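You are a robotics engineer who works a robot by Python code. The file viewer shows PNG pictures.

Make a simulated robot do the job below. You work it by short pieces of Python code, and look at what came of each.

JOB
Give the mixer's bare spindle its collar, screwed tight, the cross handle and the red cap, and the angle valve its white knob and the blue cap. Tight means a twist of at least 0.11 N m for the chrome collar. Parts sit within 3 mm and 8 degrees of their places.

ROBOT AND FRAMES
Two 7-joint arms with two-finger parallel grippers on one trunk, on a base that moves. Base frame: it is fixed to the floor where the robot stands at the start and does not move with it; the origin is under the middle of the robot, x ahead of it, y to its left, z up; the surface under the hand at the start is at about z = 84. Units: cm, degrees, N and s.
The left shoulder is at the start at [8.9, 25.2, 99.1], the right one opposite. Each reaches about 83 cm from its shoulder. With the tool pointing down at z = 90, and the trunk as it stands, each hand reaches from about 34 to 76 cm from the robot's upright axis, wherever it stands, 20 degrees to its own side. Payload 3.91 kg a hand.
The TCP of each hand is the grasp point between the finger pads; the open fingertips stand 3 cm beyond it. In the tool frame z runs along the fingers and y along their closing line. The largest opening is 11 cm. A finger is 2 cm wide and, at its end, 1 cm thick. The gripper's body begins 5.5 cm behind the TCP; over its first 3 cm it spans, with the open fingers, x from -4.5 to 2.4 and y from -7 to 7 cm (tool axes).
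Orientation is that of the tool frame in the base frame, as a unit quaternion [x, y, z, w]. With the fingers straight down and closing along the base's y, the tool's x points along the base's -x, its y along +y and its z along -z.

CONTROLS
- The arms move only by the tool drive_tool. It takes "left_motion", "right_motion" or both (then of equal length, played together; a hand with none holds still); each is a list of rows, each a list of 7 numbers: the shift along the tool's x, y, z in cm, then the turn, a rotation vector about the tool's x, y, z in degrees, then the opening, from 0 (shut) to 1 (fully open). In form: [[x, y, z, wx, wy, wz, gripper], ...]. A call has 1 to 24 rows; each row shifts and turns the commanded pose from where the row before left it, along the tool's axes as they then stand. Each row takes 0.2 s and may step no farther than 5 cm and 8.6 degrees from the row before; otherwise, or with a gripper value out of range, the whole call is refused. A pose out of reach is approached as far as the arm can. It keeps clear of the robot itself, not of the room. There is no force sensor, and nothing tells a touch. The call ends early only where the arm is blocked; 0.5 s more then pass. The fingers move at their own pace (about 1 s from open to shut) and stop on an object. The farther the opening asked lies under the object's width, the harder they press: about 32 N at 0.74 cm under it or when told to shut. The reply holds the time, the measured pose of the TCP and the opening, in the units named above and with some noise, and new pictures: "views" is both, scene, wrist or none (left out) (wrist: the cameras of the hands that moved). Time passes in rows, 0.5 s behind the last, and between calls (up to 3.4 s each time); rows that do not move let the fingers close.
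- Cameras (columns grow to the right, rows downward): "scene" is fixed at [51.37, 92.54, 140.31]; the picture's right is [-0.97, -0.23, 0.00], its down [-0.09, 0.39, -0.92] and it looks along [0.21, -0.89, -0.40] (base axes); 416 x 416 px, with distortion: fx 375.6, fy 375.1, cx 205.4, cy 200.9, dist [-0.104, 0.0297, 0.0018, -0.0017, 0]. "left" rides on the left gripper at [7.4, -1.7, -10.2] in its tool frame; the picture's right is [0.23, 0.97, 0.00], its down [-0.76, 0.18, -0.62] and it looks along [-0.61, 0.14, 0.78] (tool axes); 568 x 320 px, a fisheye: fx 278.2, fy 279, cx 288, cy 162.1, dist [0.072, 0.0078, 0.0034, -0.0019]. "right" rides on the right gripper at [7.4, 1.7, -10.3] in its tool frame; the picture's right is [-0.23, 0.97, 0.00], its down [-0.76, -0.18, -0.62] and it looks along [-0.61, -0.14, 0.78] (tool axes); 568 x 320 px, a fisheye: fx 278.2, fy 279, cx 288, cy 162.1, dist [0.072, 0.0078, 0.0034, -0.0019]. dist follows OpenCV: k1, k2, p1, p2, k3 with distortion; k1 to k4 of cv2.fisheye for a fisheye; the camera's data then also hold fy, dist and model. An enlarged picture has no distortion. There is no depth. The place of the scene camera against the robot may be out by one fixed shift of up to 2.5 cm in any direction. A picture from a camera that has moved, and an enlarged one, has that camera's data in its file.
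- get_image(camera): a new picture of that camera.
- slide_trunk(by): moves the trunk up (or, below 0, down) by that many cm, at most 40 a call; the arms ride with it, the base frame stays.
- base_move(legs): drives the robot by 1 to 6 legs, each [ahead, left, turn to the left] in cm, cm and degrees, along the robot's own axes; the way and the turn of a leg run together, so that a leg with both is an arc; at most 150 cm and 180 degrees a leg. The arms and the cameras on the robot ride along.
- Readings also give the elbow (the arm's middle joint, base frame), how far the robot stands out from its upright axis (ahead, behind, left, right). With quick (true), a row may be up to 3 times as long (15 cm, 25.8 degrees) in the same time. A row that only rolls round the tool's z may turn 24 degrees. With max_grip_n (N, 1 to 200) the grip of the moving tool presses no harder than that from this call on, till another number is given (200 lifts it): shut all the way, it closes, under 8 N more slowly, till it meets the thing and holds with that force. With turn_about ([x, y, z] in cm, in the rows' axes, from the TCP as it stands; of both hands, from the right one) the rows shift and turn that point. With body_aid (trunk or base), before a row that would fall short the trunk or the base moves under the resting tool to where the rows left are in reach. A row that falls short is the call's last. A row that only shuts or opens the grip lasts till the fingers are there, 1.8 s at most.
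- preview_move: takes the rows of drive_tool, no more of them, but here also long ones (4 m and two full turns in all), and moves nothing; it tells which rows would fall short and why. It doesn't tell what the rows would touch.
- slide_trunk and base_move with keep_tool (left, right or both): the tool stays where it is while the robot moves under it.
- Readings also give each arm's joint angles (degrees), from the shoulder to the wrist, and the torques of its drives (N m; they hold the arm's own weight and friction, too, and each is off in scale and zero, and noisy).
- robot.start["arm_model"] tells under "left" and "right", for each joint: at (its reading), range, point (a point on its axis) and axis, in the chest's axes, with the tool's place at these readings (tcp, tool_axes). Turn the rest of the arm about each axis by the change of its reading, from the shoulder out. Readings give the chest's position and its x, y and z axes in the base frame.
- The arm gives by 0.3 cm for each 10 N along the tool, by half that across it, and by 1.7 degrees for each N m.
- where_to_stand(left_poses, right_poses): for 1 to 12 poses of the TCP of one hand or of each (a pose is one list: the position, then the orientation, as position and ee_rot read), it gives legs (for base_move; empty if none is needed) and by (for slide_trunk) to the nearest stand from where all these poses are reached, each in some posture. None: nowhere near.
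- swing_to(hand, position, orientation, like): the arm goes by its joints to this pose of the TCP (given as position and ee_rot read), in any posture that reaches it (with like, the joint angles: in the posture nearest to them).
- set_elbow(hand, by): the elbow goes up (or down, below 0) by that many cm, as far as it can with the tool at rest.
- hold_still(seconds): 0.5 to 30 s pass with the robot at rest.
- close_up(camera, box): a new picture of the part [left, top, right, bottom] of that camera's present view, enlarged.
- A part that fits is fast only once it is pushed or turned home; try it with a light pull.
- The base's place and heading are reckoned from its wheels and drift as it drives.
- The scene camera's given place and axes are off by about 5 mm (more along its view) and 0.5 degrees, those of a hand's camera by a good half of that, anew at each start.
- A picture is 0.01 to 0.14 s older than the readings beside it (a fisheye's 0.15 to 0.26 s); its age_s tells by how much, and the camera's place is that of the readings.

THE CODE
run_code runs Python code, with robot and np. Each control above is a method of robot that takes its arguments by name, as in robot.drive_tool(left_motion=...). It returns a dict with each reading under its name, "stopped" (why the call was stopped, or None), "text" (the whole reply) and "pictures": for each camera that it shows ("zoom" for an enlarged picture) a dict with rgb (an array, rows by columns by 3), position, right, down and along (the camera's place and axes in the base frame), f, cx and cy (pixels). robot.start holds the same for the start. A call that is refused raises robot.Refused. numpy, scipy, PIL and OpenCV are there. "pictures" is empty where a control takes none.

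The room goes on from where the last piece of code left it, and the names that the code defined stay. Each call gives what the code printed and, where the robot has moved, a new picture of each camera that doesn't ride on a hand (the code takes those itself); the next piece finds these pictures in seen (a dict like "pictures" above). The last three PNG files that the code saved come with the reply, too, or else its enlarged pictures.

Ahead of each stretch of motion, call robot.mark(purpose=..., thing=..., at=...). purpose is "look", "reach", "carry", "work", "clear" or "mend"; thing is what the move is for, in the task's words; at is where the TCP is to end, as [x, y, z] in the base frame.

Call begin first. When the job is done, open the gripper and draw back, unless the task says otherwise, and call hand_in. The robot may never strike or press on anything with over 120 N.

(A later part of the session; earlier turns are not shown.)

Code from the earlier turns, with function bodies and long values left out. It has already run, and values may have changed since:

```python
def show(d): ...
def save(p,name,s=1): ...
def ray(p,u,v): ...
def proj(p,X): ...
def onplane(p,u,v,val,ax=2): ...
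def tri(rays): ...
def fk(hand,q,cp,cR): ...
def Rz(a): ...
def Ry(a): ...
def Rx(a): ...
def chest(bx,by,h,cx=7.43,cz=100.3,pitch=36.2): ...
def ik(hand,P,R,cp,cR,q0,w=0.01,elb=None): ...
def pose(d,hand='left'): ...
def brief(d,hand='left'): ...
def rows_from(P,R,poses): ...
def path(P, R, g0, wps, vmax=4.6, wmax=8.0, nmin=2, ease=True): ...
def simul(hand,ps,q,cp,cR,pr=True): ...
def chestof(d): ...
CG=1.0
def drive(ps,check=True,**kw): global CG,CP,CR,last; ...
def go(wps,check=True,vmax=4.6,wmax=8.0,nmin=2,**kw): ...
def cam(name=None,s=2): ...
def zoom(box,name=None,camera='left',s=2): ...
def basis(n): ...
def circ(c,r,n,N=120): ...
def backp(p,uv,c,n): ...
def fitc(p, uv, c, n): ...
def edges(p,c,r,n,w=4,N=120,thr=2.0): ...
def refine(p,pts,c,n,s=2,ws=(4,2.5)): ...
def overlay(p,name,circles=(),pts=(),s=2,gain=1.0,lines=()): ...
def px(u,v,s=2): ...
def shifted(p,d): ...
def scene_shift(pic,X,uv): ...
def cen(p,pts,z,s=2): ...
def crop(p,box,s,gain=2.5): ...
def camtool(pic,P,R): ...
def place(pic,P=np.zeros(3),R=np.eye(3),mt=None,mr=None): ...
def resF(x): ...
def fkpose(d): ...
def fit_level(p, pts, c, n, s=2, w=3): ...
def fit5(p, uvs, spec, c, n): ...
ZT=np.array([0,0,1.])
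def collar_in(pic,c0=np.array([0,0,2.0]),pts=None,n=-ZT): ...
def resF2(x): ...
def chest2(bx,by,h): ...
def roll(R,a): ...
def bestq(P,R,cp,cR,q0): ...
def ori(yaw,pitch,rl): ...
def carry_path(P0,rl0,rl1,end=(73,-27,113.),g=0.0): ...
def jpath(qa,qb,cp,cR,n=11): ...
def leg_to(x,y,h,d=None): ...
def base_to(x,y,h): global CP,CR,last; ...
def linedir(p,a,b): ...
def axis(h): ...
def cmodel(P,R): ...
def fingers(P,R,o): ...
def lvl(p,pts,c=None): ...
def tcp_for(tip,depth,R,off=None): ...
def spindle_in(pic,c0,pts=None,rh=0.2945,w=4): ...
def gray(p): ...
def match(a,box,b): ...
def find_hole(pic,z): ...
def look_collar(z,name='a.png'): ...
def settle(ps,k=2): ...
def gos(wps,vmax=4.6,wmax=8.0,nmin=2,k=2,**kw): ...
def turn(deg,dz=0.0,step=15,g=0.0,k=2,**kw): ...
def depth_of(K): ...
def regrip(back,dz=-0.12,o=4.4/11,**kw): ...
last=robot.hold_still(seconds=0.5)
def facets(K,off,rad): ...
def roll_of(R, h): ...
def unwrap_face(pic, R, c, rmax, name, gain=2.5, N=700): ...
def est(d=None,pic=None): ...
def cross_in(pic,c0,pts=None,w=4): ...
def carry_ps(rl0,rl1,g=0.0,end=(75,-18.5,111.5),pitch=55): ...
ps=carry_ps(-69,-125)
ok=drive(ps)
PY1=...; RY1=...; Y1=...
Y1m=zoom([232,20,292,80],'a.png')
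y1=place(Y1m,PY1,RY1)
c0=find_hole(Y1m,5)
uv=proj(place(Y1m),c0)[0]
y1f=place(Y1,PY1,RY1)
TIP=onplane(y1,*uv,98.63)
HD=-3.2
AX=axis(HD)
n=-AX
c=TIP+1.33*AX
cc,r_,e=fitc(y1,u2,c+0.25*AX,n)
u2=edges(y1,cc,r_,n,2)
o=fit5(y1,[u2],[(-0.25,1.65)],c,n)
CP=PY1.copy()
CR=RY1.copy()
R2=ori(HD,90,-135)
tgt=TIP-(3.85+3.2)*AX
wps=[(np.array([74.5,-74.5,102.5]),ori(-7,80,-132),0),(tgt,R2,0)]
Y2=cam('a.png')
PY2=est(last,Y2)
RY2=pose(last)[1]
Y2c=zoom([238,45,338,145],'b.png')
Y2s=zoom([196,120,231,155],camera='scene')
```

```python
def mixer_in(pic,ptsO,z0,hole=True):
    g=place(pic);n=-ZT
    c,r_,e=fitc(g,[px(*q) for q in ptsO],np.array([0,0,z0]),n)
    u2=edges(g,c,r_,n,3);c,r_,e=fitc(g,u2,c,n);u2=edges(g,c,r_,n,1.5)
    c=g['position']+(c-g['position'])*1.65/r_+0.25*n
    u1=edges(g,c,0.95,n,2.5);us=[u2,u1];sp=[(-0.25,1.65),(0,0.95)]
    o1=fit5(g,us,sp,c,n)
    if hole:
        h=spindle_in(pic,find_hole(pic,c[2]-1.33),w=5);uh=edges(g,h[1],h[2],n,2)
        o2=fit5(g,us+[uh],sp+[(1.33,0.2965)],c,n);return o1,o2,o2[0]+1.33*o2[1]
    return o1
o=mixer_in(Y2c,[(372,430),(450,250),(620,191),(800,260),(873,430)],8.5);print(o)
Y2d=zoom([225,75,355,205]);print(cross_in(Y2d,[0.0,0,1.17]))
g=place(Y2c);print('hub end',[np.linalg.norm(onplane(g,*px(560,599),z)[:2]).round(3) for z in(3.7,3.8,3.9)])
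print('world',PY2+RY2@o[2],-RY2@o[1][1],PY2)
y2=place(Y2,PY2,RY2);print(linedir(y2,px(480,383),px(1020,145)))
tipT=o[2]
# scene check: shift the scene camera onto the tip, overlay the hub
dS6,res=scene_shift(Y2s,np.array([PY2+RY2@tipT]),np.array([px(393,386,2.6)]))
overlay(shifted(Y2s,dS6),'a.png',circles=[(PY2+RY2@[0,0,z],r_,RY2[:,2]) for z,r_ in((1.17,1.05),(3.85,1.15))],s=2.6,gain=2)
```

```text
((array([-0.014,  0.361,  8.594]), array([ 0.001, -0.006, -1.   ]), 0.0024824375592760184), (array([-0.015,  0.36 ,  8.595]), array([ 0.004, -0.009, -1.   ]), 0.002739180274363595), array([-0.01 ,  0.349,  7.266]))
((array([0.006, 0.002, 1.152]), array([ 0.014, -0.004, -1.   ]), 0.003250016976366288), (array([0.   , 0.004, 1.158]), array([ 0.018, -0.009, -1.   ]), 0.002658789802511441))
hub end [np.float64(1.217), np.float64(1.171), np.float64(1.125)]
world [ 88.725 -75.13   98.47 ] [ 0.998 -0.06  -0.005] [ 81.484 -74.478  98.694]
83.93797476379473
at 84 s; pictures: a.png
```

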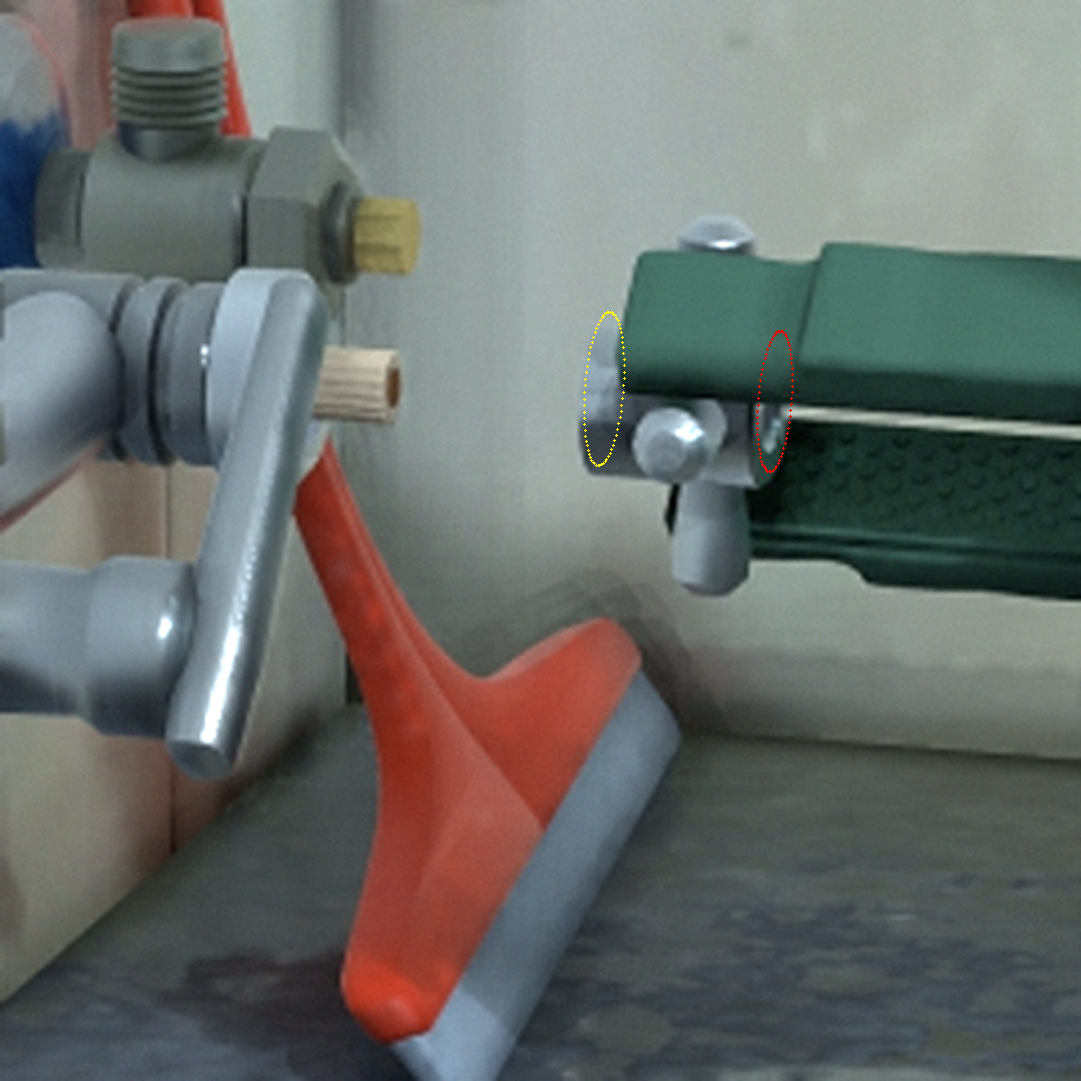

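```python
HD=-3.5;AX=axis(HD)
tipW=CP+CR@np.array([0.08,0.35,7.22])
R2=ori(HD,90,-135);HUB=np.array([-0.02,0.005,3.85])
gos([(tipW-2.0*AX-R2@HUB,R2,0),(tipW-0.35*AX-R2@HUB,R2,0)],vmax=1.0)
Y3c=zoom([238,55,338,155],'a.png')
Y3s=zoom([199,124,219,144],camera='scene');overlay(Y3s,'b.png',s=2.6,gain=2)
```

```text
at [ 84.34 -75.1   98.51] err [-0.036 -0.235  0.053] rot err [ 0.07 -0.23  0.25] open 3.45 q [-20.4, 132.0, 5.2, 108.4, -154.8, 94.8, 99.8] tau [15.04, 8.11, 4.45, -2.54, -0.66, 0.96, -0.02] elbow [66.25, -55.31, 122.75]
at 85 s; pictures: scene, a.png, b.png
```

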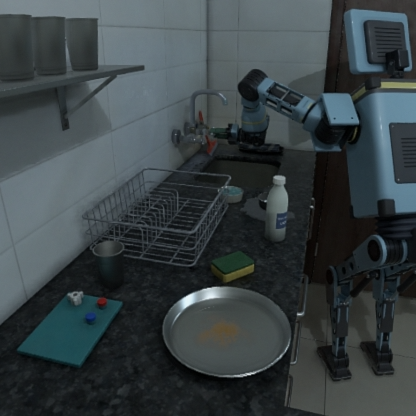

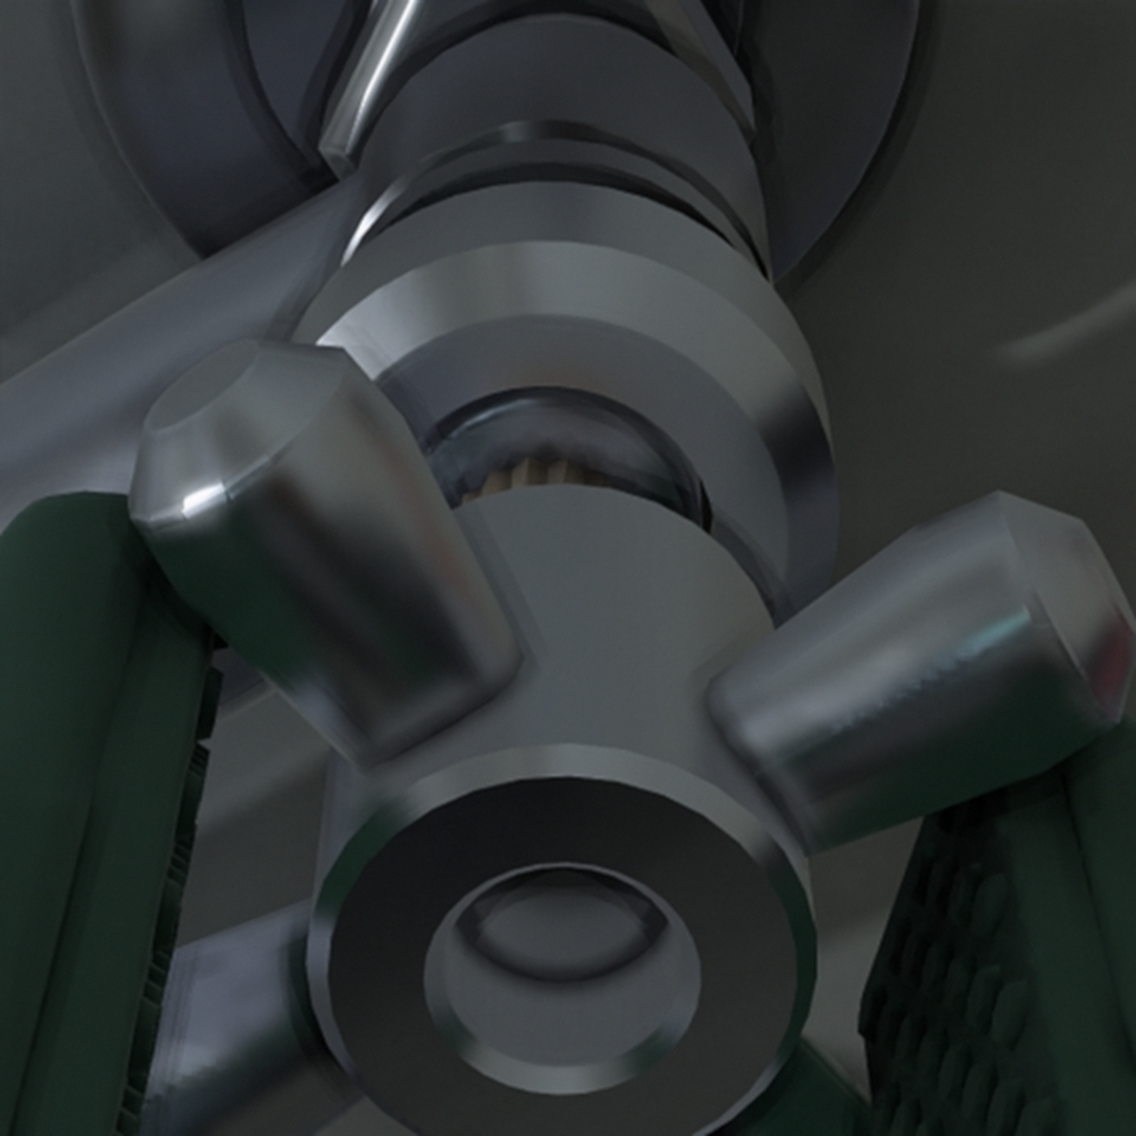

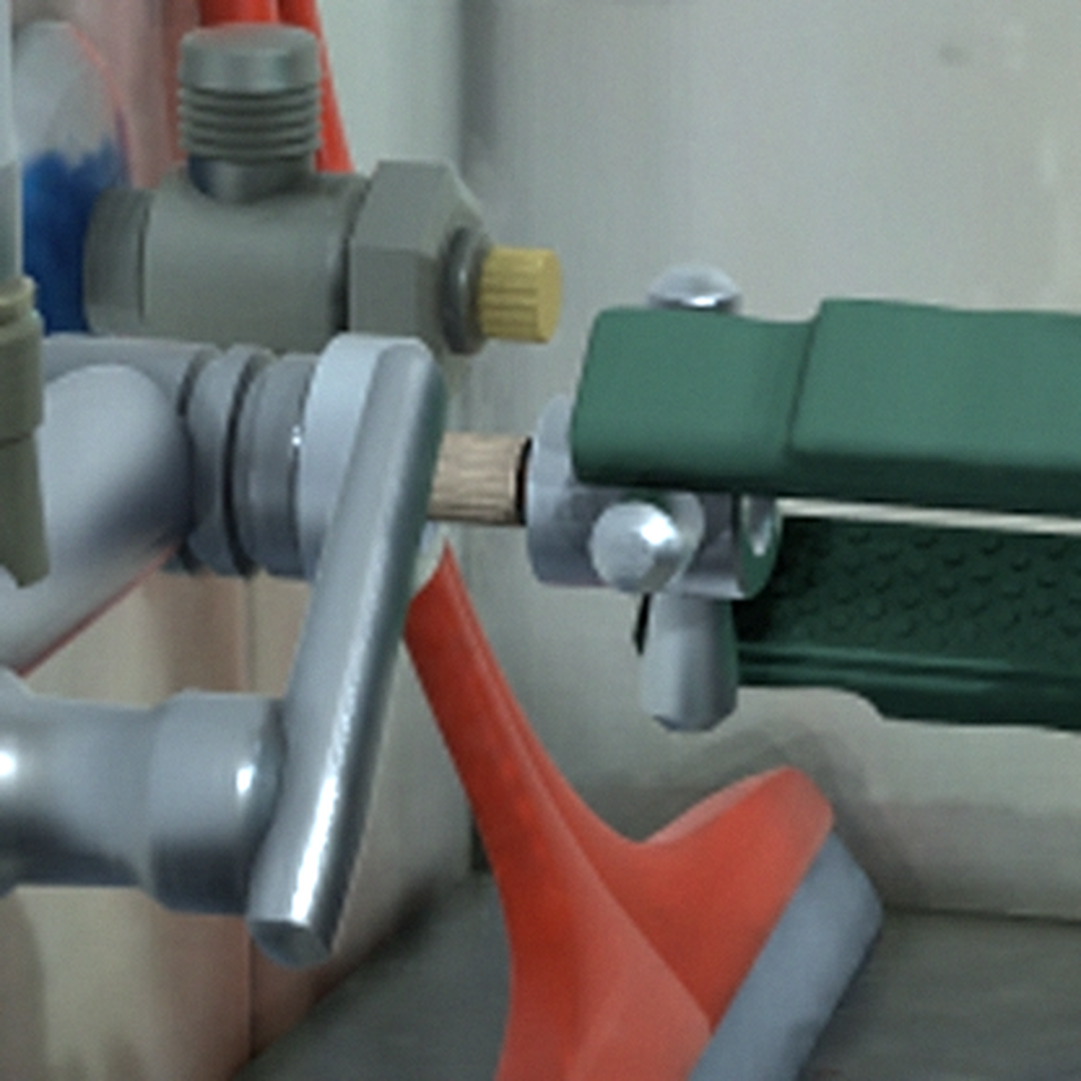

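```python
def arc_edges(g,pts,z0,rad,arc=None):
    n=-ZT;c,r_,e=fitc(g,[px(*q) for q in pts],np.array([0,0,z0]),n)
    for w in(3,1.5):
        u=edges(g,c,r_,n,w,N=240)
        X=backp(g,u,c,n)-c;a=np.degrees(np.arctan2(X[:,1],X[:,0]))
        if arc: u=u[(a>arc[0])&(a<arc[1])]
        c,r_,e=fitc(g,u,c,n)
    return c,r_,e,u
g=place(Y3c)
c,r_,e,u=arc_edges(g,[(330,335),(440,262),(550,241),(700,285),(800,390),(836,520)],5.8,1.65,(-55,90));print(c,r_,e)
cO=g['position']+(c-g['position'])*1.65/r_;print('outer',cO)
c,r_,e,u=arc_edges(g,[(385,378),(460,330),(550,315),(680,355),(765,450),(789,540)],5.55,1.35,(-50,85));print(c,r_,e,g['position']+(c-g['position'])*1.35/r_)
c,r_,e,u=arc_edges(g,[(425,440),(480,400),(550,387),(640,412),(705,480)],5.55,.95,(-55,60));print(c,r_,e,g['position']+(c-g['position'])*.95/r_)
print(cross_in(zoom([225,75,355,205]),[0.0,0,1.17]))
print('hub end',fitc(g,[px(*q) for q in[(455,508),(510,488),(565,483),(640,497),(710,535),(765,600)]],np.array([0,0,3.85]),-ZT))
y3=shifted(Y3s,dS6);print((proj(y3,PY2+RY2@tipT+[0,0,1])-proj(y3,PY2+RY2@tipT))*2.6,(proj(y3,PY2+RY2@tipT+[0,-1,0])-proj(y3,PY2+RY2@tipT))*2.6)
```

```text
[-0.055 -0.109  5.8  ] 1.6609413125524974 0.000626412158880818
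outer [-0.005 -0.119  5.696]
[-0.055 -0.108  5.55 ] 1.3593039852769533 0.00020129368596077946 [-0.004 -0.119  5.443]
[-0.048 -0.107  5.55 ] 0.9495287380465418 0.0019066966855462164 [-0.052 -0.106  5.558]
((array([0.003, 0.002, 1.157]), array([ 0.017, -0.001, -1.   ]), 0.003329475279425065), (array([-0.003,  0.003,  1.165]), array([ 0.023, -0.004, -1.   ]), 0.0026506348548953618))
hub end (array([-0.012, -0.014,  3.85 ]), np.float64(1.1556985876994659), 0.002921673381303558)
[[  0.286 -80.17 ]] [[ 18.127 -18.191]]
at 85 s; pictures: 238_zoom.png
```

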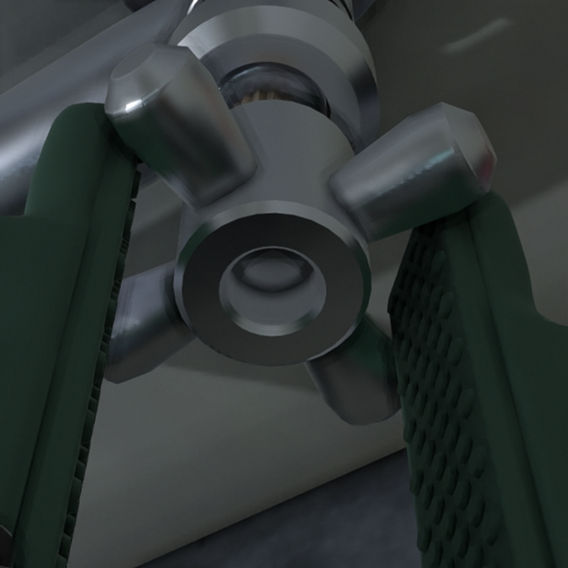

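```python
P=CP+CR@np.array([0.025,-0.11,0]);P_al=P.copy()
robot.mark(purpose='work',thing='push the cross handle onto the spindle',at=[float(x) for x in P+1.6*AX])
gos([(P+0.08*AX,CR,0),(P+0.95*AX,CR,0)],vmax=0.25)
def look_cross(name='a.png',sname='b.png',z0=4.8):
    p=zoom([238,55,338,155],name);g=place(p)
    s=zoom([199,124,219,144],camera='scene');overlay(s,sname,s=2.6,gain=2)
    c=np.array([0,0,z0]);best=None
    for dz in np.arange(-0.8,0.81,0.1):
        try:
            cc=c+[0,0,dz];u=edges(g,cc,1.65,-ZT,3,N=240);X=backp(g,u,cc,-ZT)-cc;a=np.degrees(np.arctan2(X[:,1],X[:,0]));u=u[(a>-25)&(a<35)]
            X=backp(g,u,cc,-ZT)-cc;d=np.linalg.norm(X,axis=1)-1.65
            if len(u)>25 and np.std(d)<0.012: print('  edge at z',cc[2].round(2),np.median(d).round(3))
        except Exception as e: pass
    print(cross_in(zoom([225,75,355,205]),[0.0,0,1.17])[0])
    return p,s
Y4=look_cross(z0=4.8)
```

```text
at [ 85.31 -74.96  98.62] err [-0.018 -0.097  0.068] rot err [ 0.18 -0.13  0.2 ] open 3.45 q [-20.0, 131.6, 4.7, 107.1, -155.3, 93.3, 99.3] tau [14.4, 8.71, 4.31, -3.54, -0.83, 0.99, -0.02] elbow [66.37, -54.89, 122.81]
  edge at z 4.7 0.013
  edge at z 5.6 0.011
(array([0.001, 0.003, 1.169]), array([ 0.011, -0.002, -1.   ]), 0.0030740748623820924)
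at 87 s; pictures: scene, a.png, b.png
```

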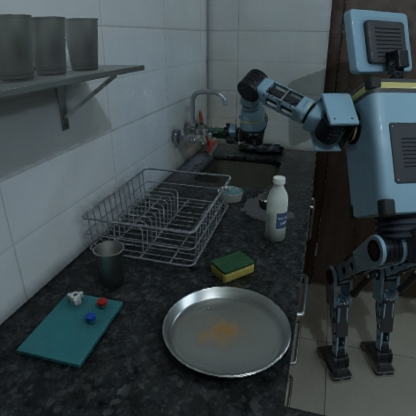

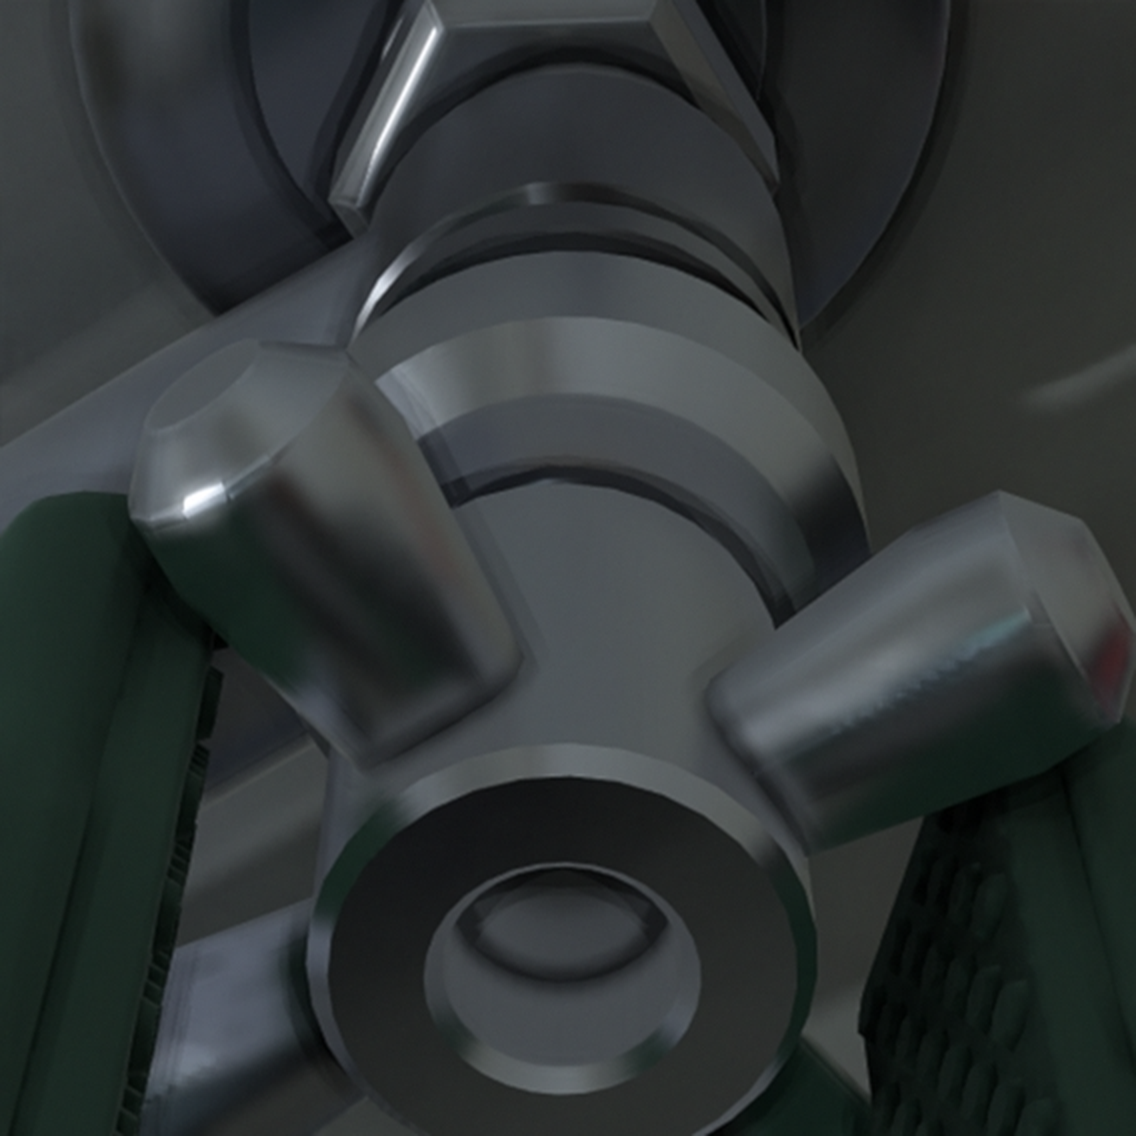

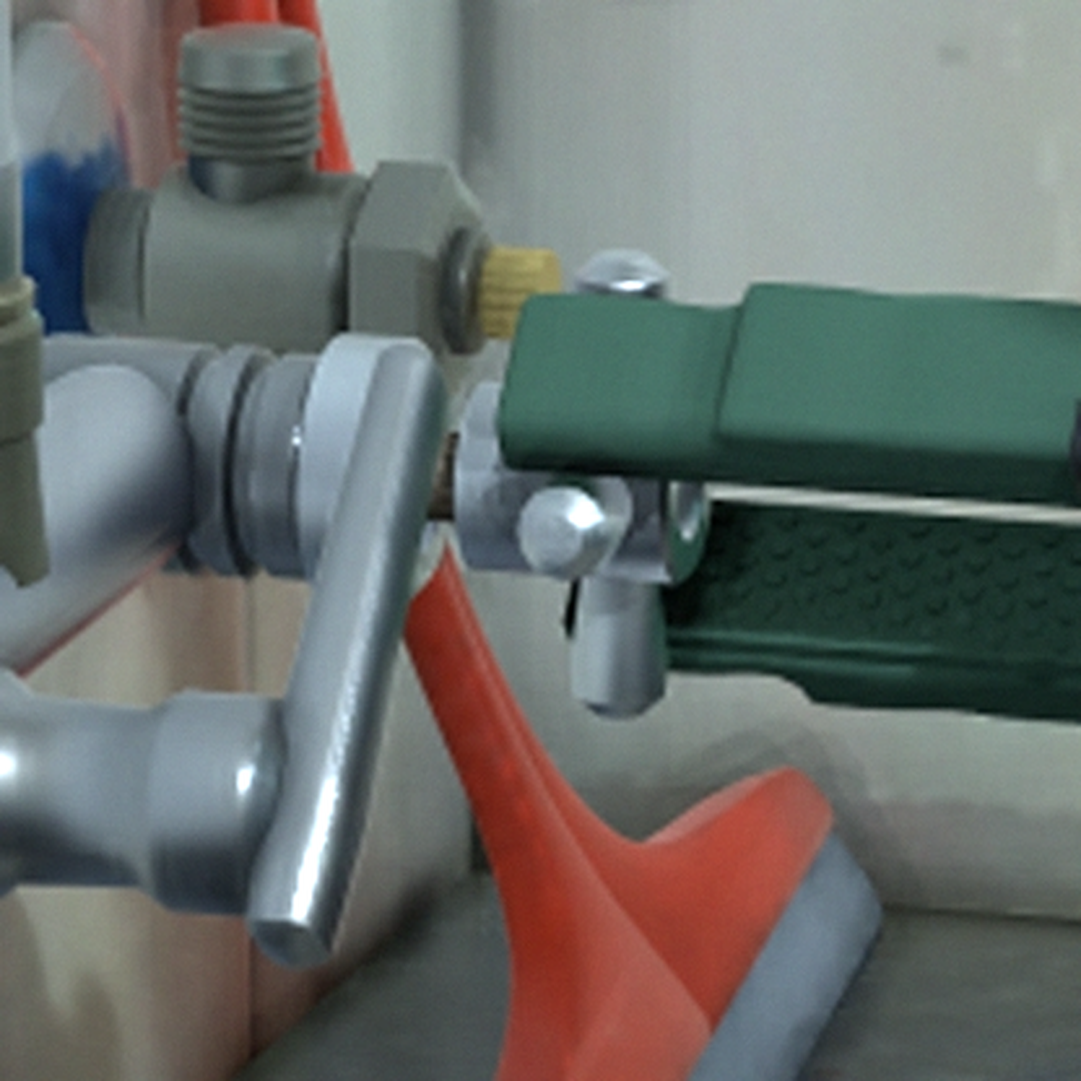

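```python
gos([(P_al+2.05*AX,CR,0)],vmax=0.25)
Y5=look_cross(z0=4.3)
```

```text
at [ 85.89 -75.07  98.49] err [-0.536 -0.14  -0.062] rot err [ 0.15  0.07 -0.06] open 3.47 q [-20.0, 131.2, 4.4, 106.0, -155.9, 91.7, 98.9] tau [16.92, 8.45, 3.9, -7.01, -1.21, 0.95, -0.08] elbow [66.61, -54.67, 122.87]
  edge at z 4.2 -0.0
  edge at z 5.1 -0.0
(array([ 0.008, -0.003,  1.157]), array([-0.002, -0.003, -1.   ]), 0.0037675912576861093)
at 89 s; pictures: scene, a.png, b.png
```

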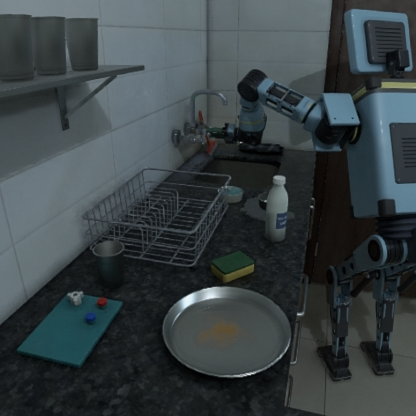

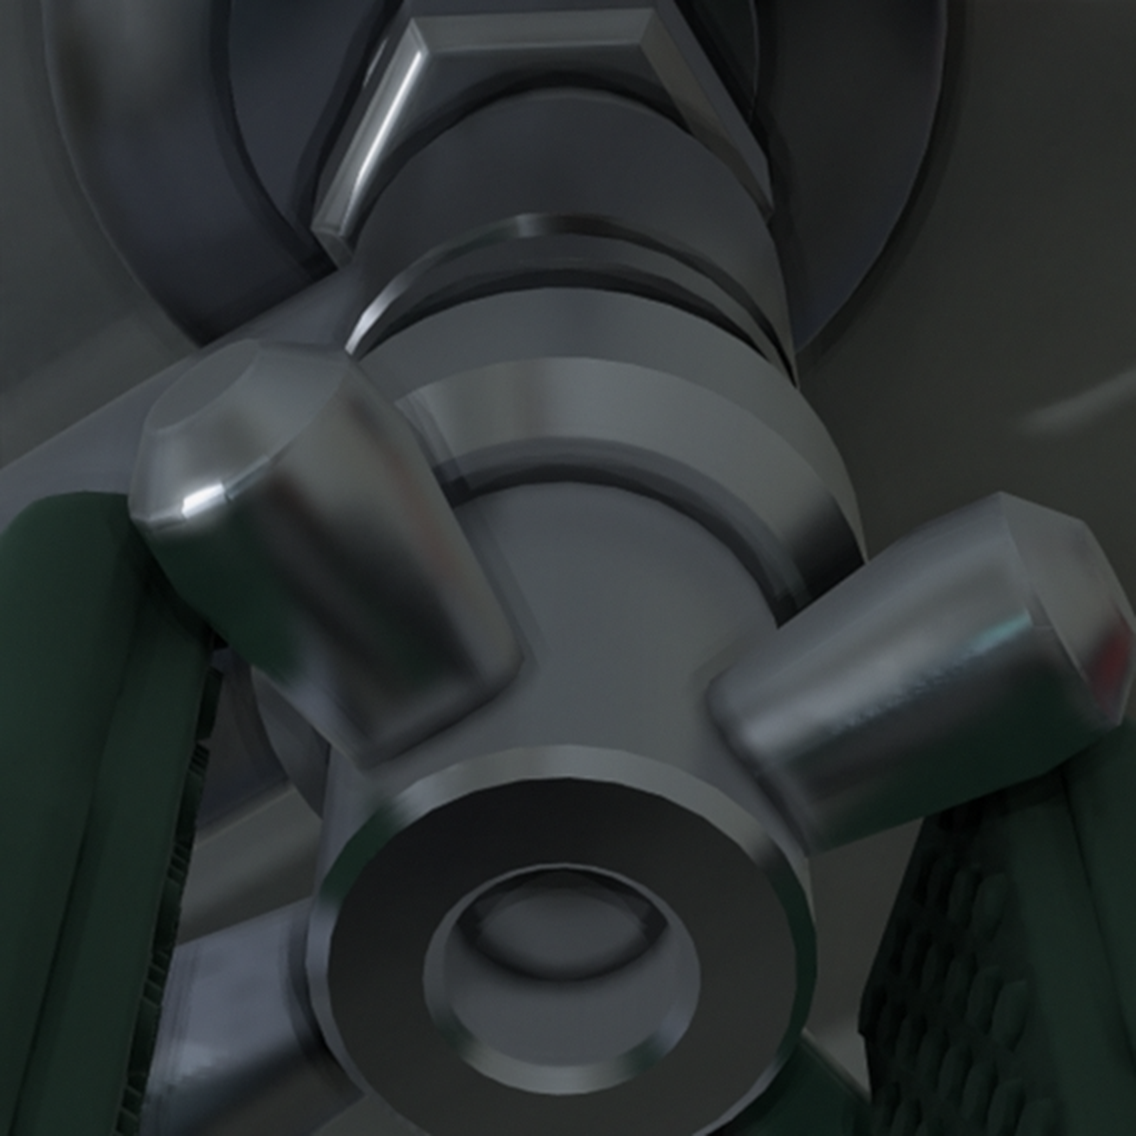

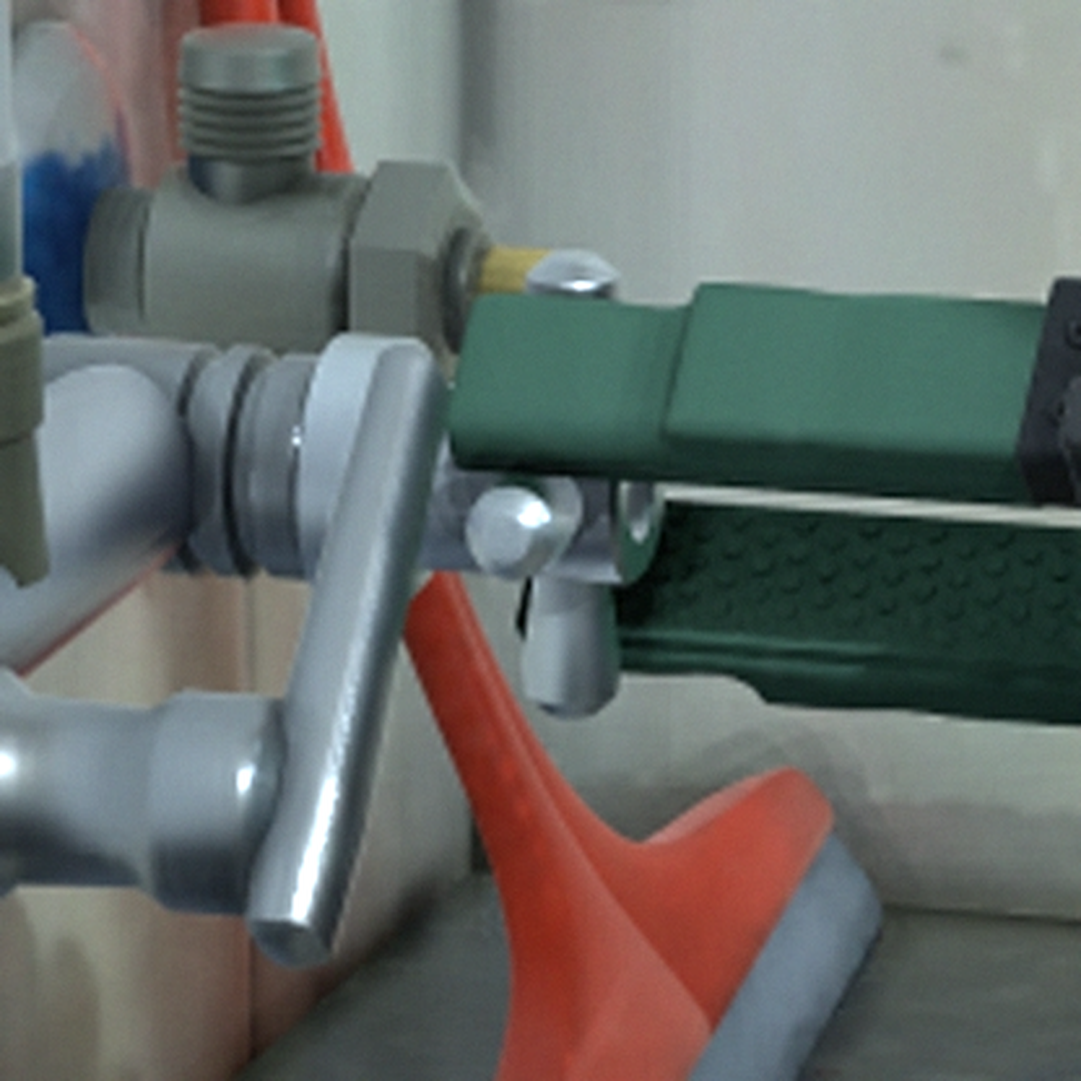

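```python
def scene_u(s,ref,box): return match(ref,box,s)[0]*2.6/80
box=[198,226,242,280]  # the handle's lower arm
gos([(P_al+2.35*AX,CR,0)],vmax=0.2)
Y6=look_cross('a.png','b.png',z0=4.3);print('moved',scene_u(Y6[1],Y5[1],box))
```

```text
at [ 85.89 -75.07  98.49] err [-0.835 -0.121 -0.062] rot err [ 0.15  0.07 -0.06] open 3.42 q [-20.0, 131.2, 4.4, 105.9, -155.9, 91.6, 98.9] tau [17.34, 7.79, 3.35, -8.63, -1.21, 1.11, -0.07] elbow [66.61, -54.67, 122.87]
  edge at z 4.2 -0.0
  edge at z 5.1 -0.0
(array([ 0.006, -0.003,  1.161]), array([-0.003, -0.004, -1.   ]), 0.004152563126787079)
moved [0. 0.]
at 90 s; pictures: scene, a.png, b.png
```

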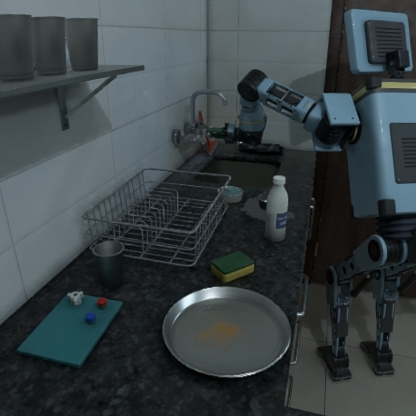

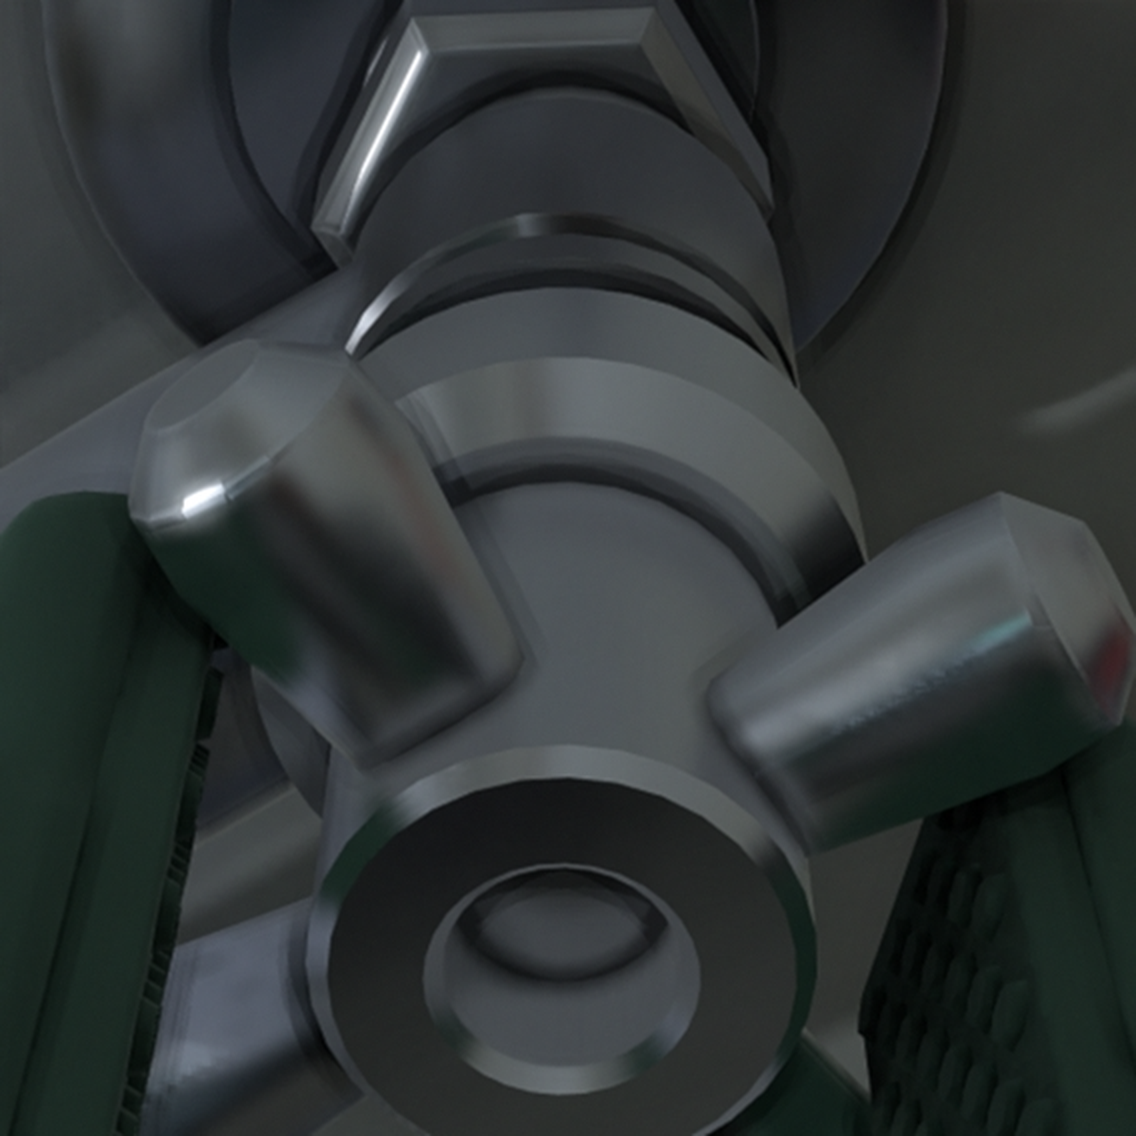

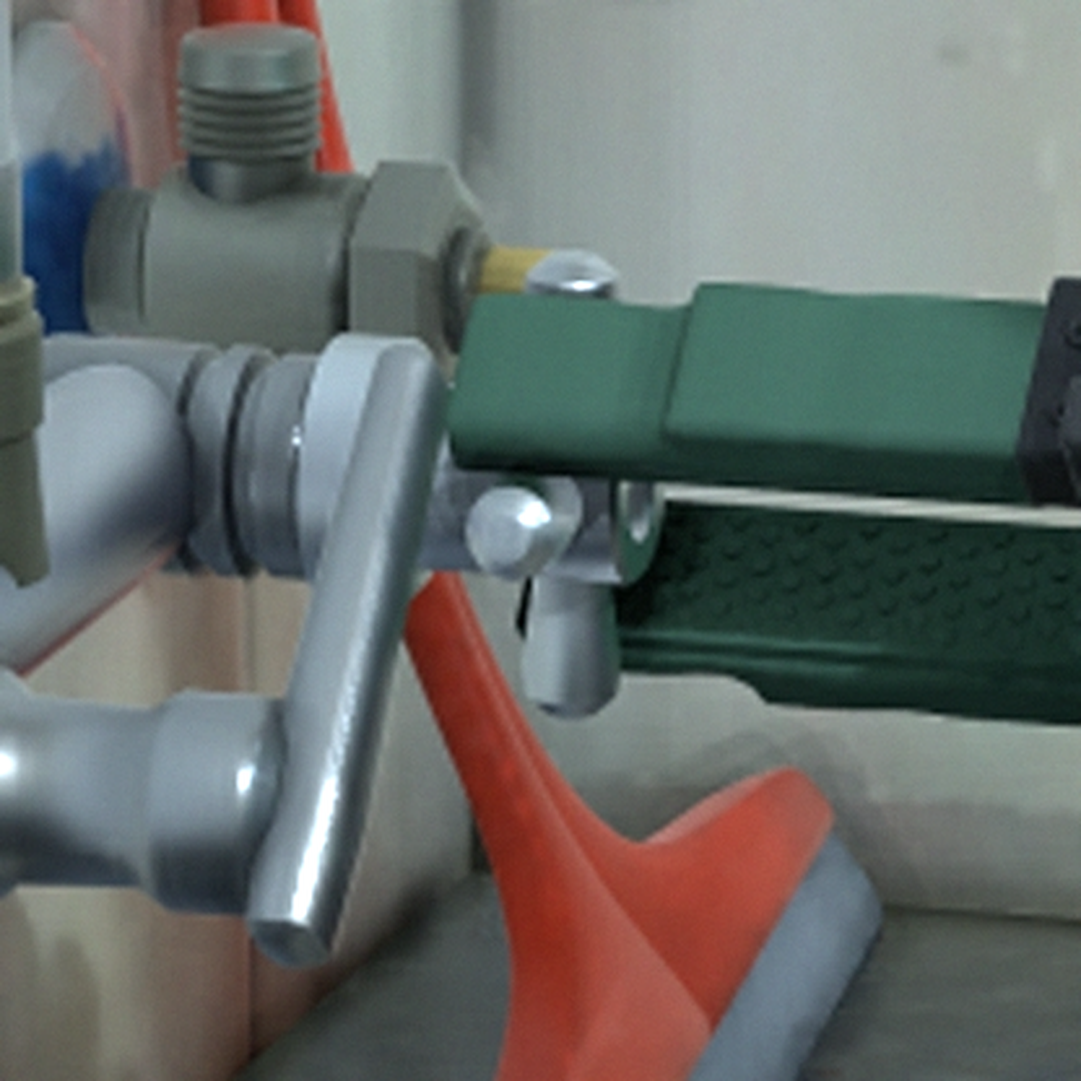

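```python
gos([(P_al+1.36*AX,CR,0)],vmax=0.4)
Y7=look_cross('a.png','b.png',z0=4.3);print('moved',scene_u(Y7[1],Y5[1],box))
```

```text
at [ 85.89 -75.07  98.49] err [ 0.153 -0.182 -0.062] rot err [ 0.01  0.07 -0.07] open 3.42 q [-19.8, 131.2, 4.4, 106.4, -155.8, 92.1, 98.9] tau [15.91, 9.24, 5.2, -1.97, -0.61, 1.5, 0.02] elbow [66.26, -54.71, 123.04]
  edge at z 4.2 -0.0
  edge at z 5.1 -0.0
(array([ 0.004, -0.002,  1.163]), array([-0.002, -0.003, -1.   ]), 0.004460325802939313)
moved [0. 0.]
at 91 s; pictures: scene, a.png, b.png
```

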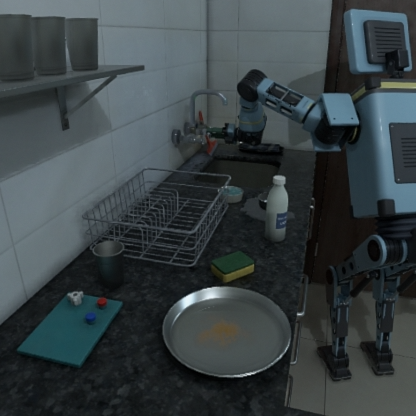

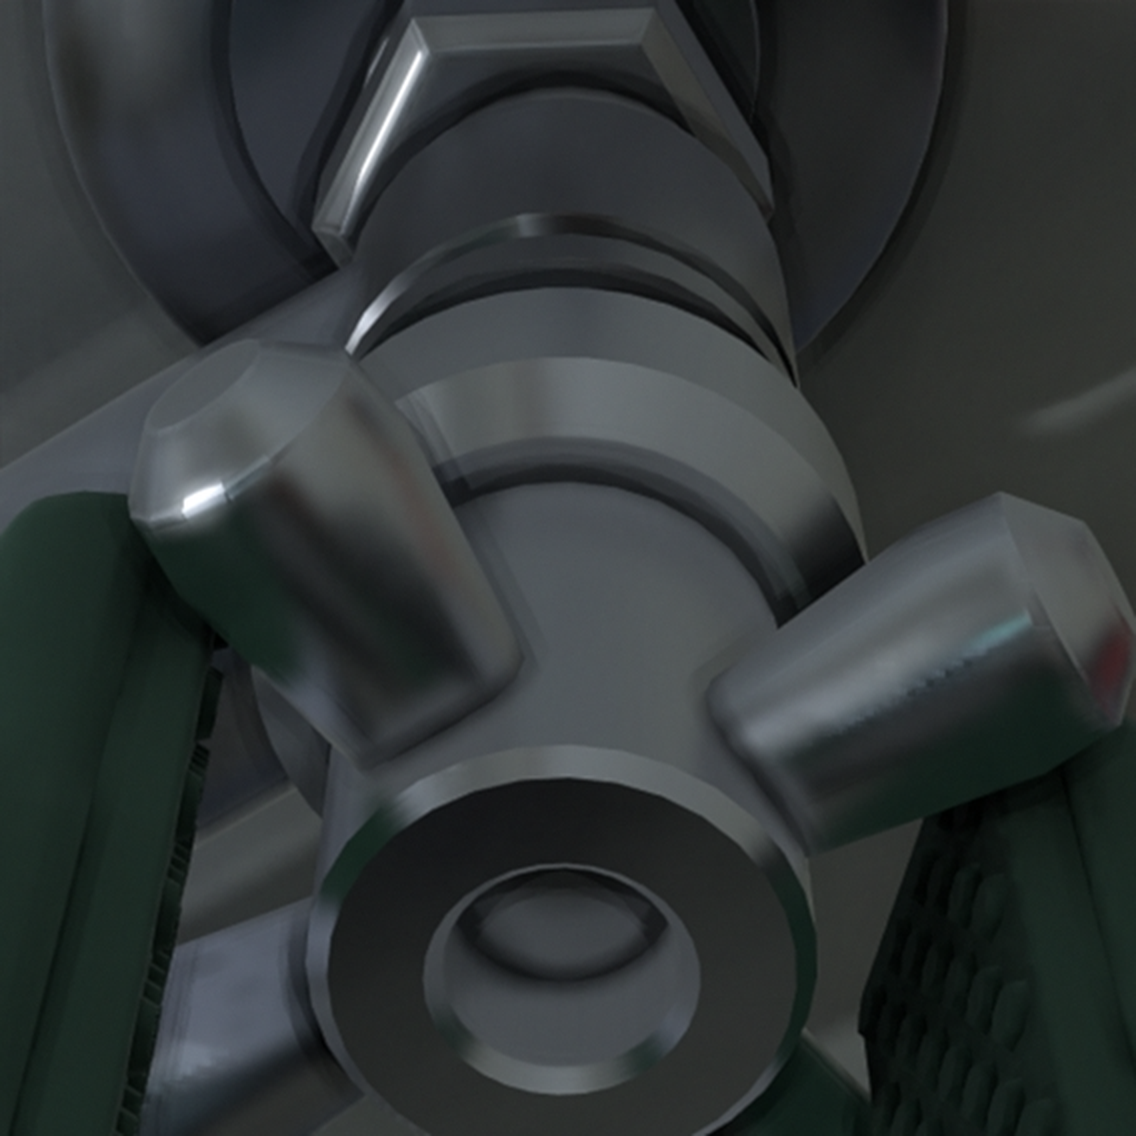

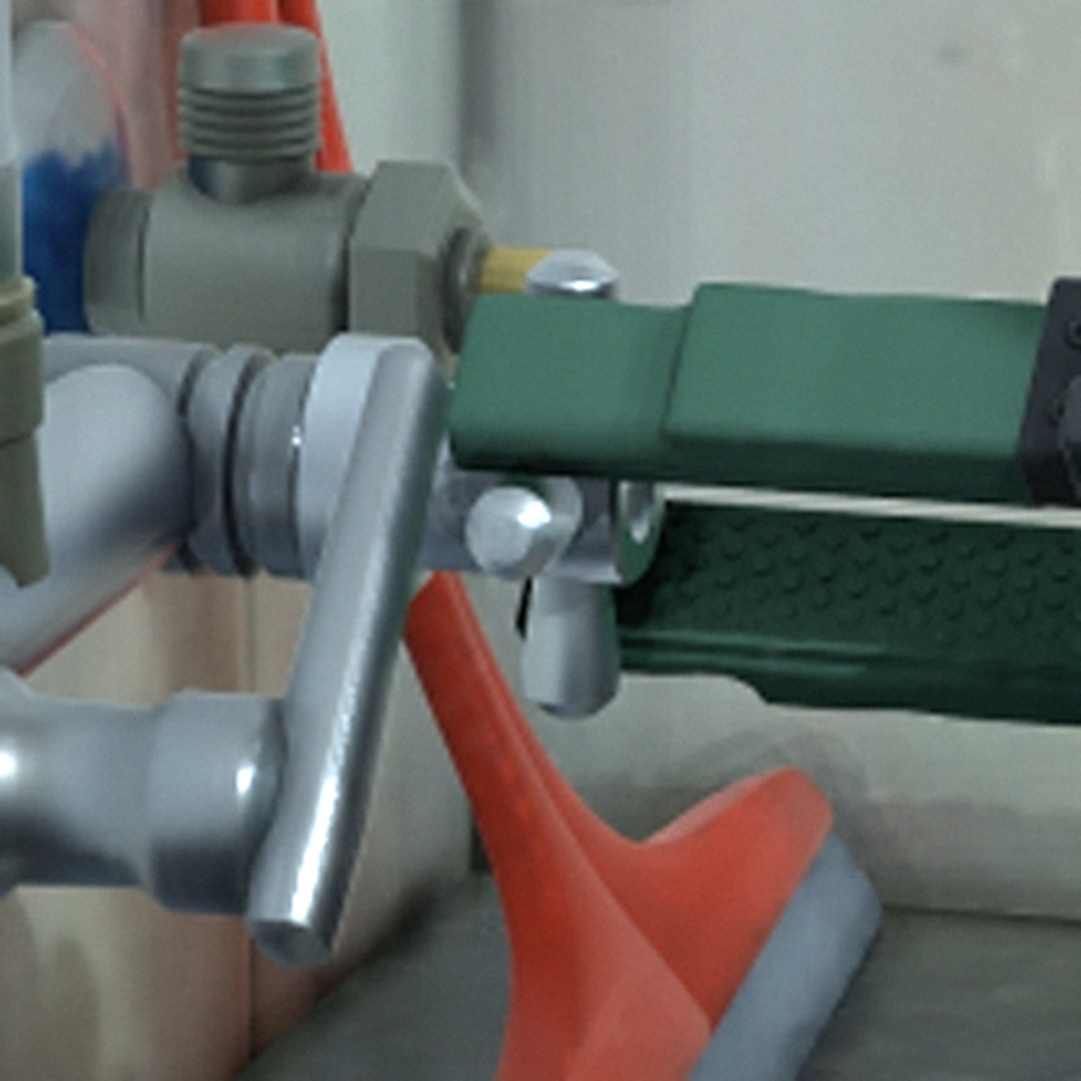

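```python
og=5.0/11
P=P_al+1.5*AX
wps=[(P-5.5*AX,CR,og),(np.array([73.5,-75,103.]),ori(-8,78,-112),4.2/11),(np.array([70,-75,111.]),ori(-12,55,-92),3.8/11)]
ps=[(P,CR,0.0),(P,CR,og)]+path(P,CR,og,wps,vmax=4.0)
robot.mark(purpose='clear',thing='cross handle',at=[70,-75,111])
ok=drive(ps)
S_cross=zoom([199,124,219,144],camera='scene');overlay(S_cross,'a.png',s=2.6,gain=2)
if ok:
    robot.mark(purpose='reach',thing='red cap',at=[74,-21,111])
    base_to(14.6,6.0,-71)
    wps=[(np.array([83,6,108.]),ori(-3,25,-90),3.8/11),(np.array([86.5,26,102.]),ori(0,4,-90),3.8/11),(np.array([87.4,33.6,94.]),ori(0,0,-90),3.8/11)]
    ps=settle(path(CP,CR,CG,wps))
    t=robot.preview_move(left_motion=rows_from(CP,CR,ps))['text'];print(len(ps),t)
    o=simul('left',ps,np.array(last['left_joint angles']),*chestof(last))
    cam('b.png')
```

```text
at [ 69.93 -75.36 110.98] err [-0.07 -0.36 -0.02] rot err [-0.06 -0.15  0.01] open 3.88 q [19.0, 132.9, 13.3, 126.6, -109.7, 81.9, 25.8] tau [9.34, 10.15, 5.7, -4.59, -0.76, 0.38, -0.01] elbow [61.62, -44.1, 132.76]
None [15.09, 4.7, -70.9] [ 74.   -23.15 111.13] [19.1, 132.9, 13.2, 126.6, -109.8, 81.9, 25.8] 3.88
17 every row is in reach
[ 75. -21. 111.] [  25.  129.    9.  128. -109.   82.   22.] 0.0 elbow [ 66.  11. 132.]
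[ 76. -17. 111.] [  38.  125.   -2.  129. -106.   82.   15.] 0.0 elbow [ 67.  16. 130.]
[ 78. -12. 111.] [  52.  126.  -15.  130. -102.   79.    8.] 0.0 elbow [ 65.  20. 129.]
[ 79.  -8. 110.] [ 63. 129. -27. 129. -97.  75.  -0.] 0.0 elbow [ 63.  24. 128.]
[ 81.  -4. 110.] [ 71. 133. -37. 128. -93.  72.  -9.] 0.0 elbow [ 61.  27. 128.]
[ 82.   1. 109.] [ 77. 136. -45. 125. -88.  71. -18.] 0.0 elbow [ 59.  29. 127.]
[ 83.   5. 108.] [ 81. 139. -51. 121. -84.  72. -27.] 0.0 elbow [ 57.  31. 126.]
[ 84.   9. 107.] [ 85. 141. -57. 117. -80.  73. -36.] 0.0 elbow [ 56.  33. 125.]
[ 85.  14. 106.] [ 88. 143. -62. 111. -77.  75. -45.] 0.0 elbow [ 55.  34. 124.]
[ 85.  18. 105.] [ 90. 143. -67. 105. -75.  78. -53.] 0.0 elbow [ 55.  34. 124.]
[ 86.  22. 104.] [ 92. 143. -72.  98. -73.  80. -61.] 0.0 elbow [ 55.  35. 123.]
[ 87.  26. 102.] [ 94. 141. -76.  90. -72.  83. -68.] 0.0 elbow [ 56.  35. 122.]
[87. 30. 99.] [ 97. 140. -82.  85. -73.  83. -74.] 0.0 elbow [ 56.  35. 120.]
[87. 32. 96.] [100. 139. -88.  80. -74.  81. -79.] 0.0 elbow [ 57.  35. 118.]
[87. 34. 94.] [101. 138. -91.  77. -74.  80. -81.] 0.0 elbow [ 57.  35. 117.]
[87. 34. 94.] [101. 138. -91.  77. -74.  80. -81.] 0.0 elbow [ 57.  35. 117.]
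[87. 34. 94.] [101. 138. -91.  77. -74.  80. -81.] 0.0 elbow [ 57.  35. 117.]
at 98 s; pictures: scene, a.png, b.png
```

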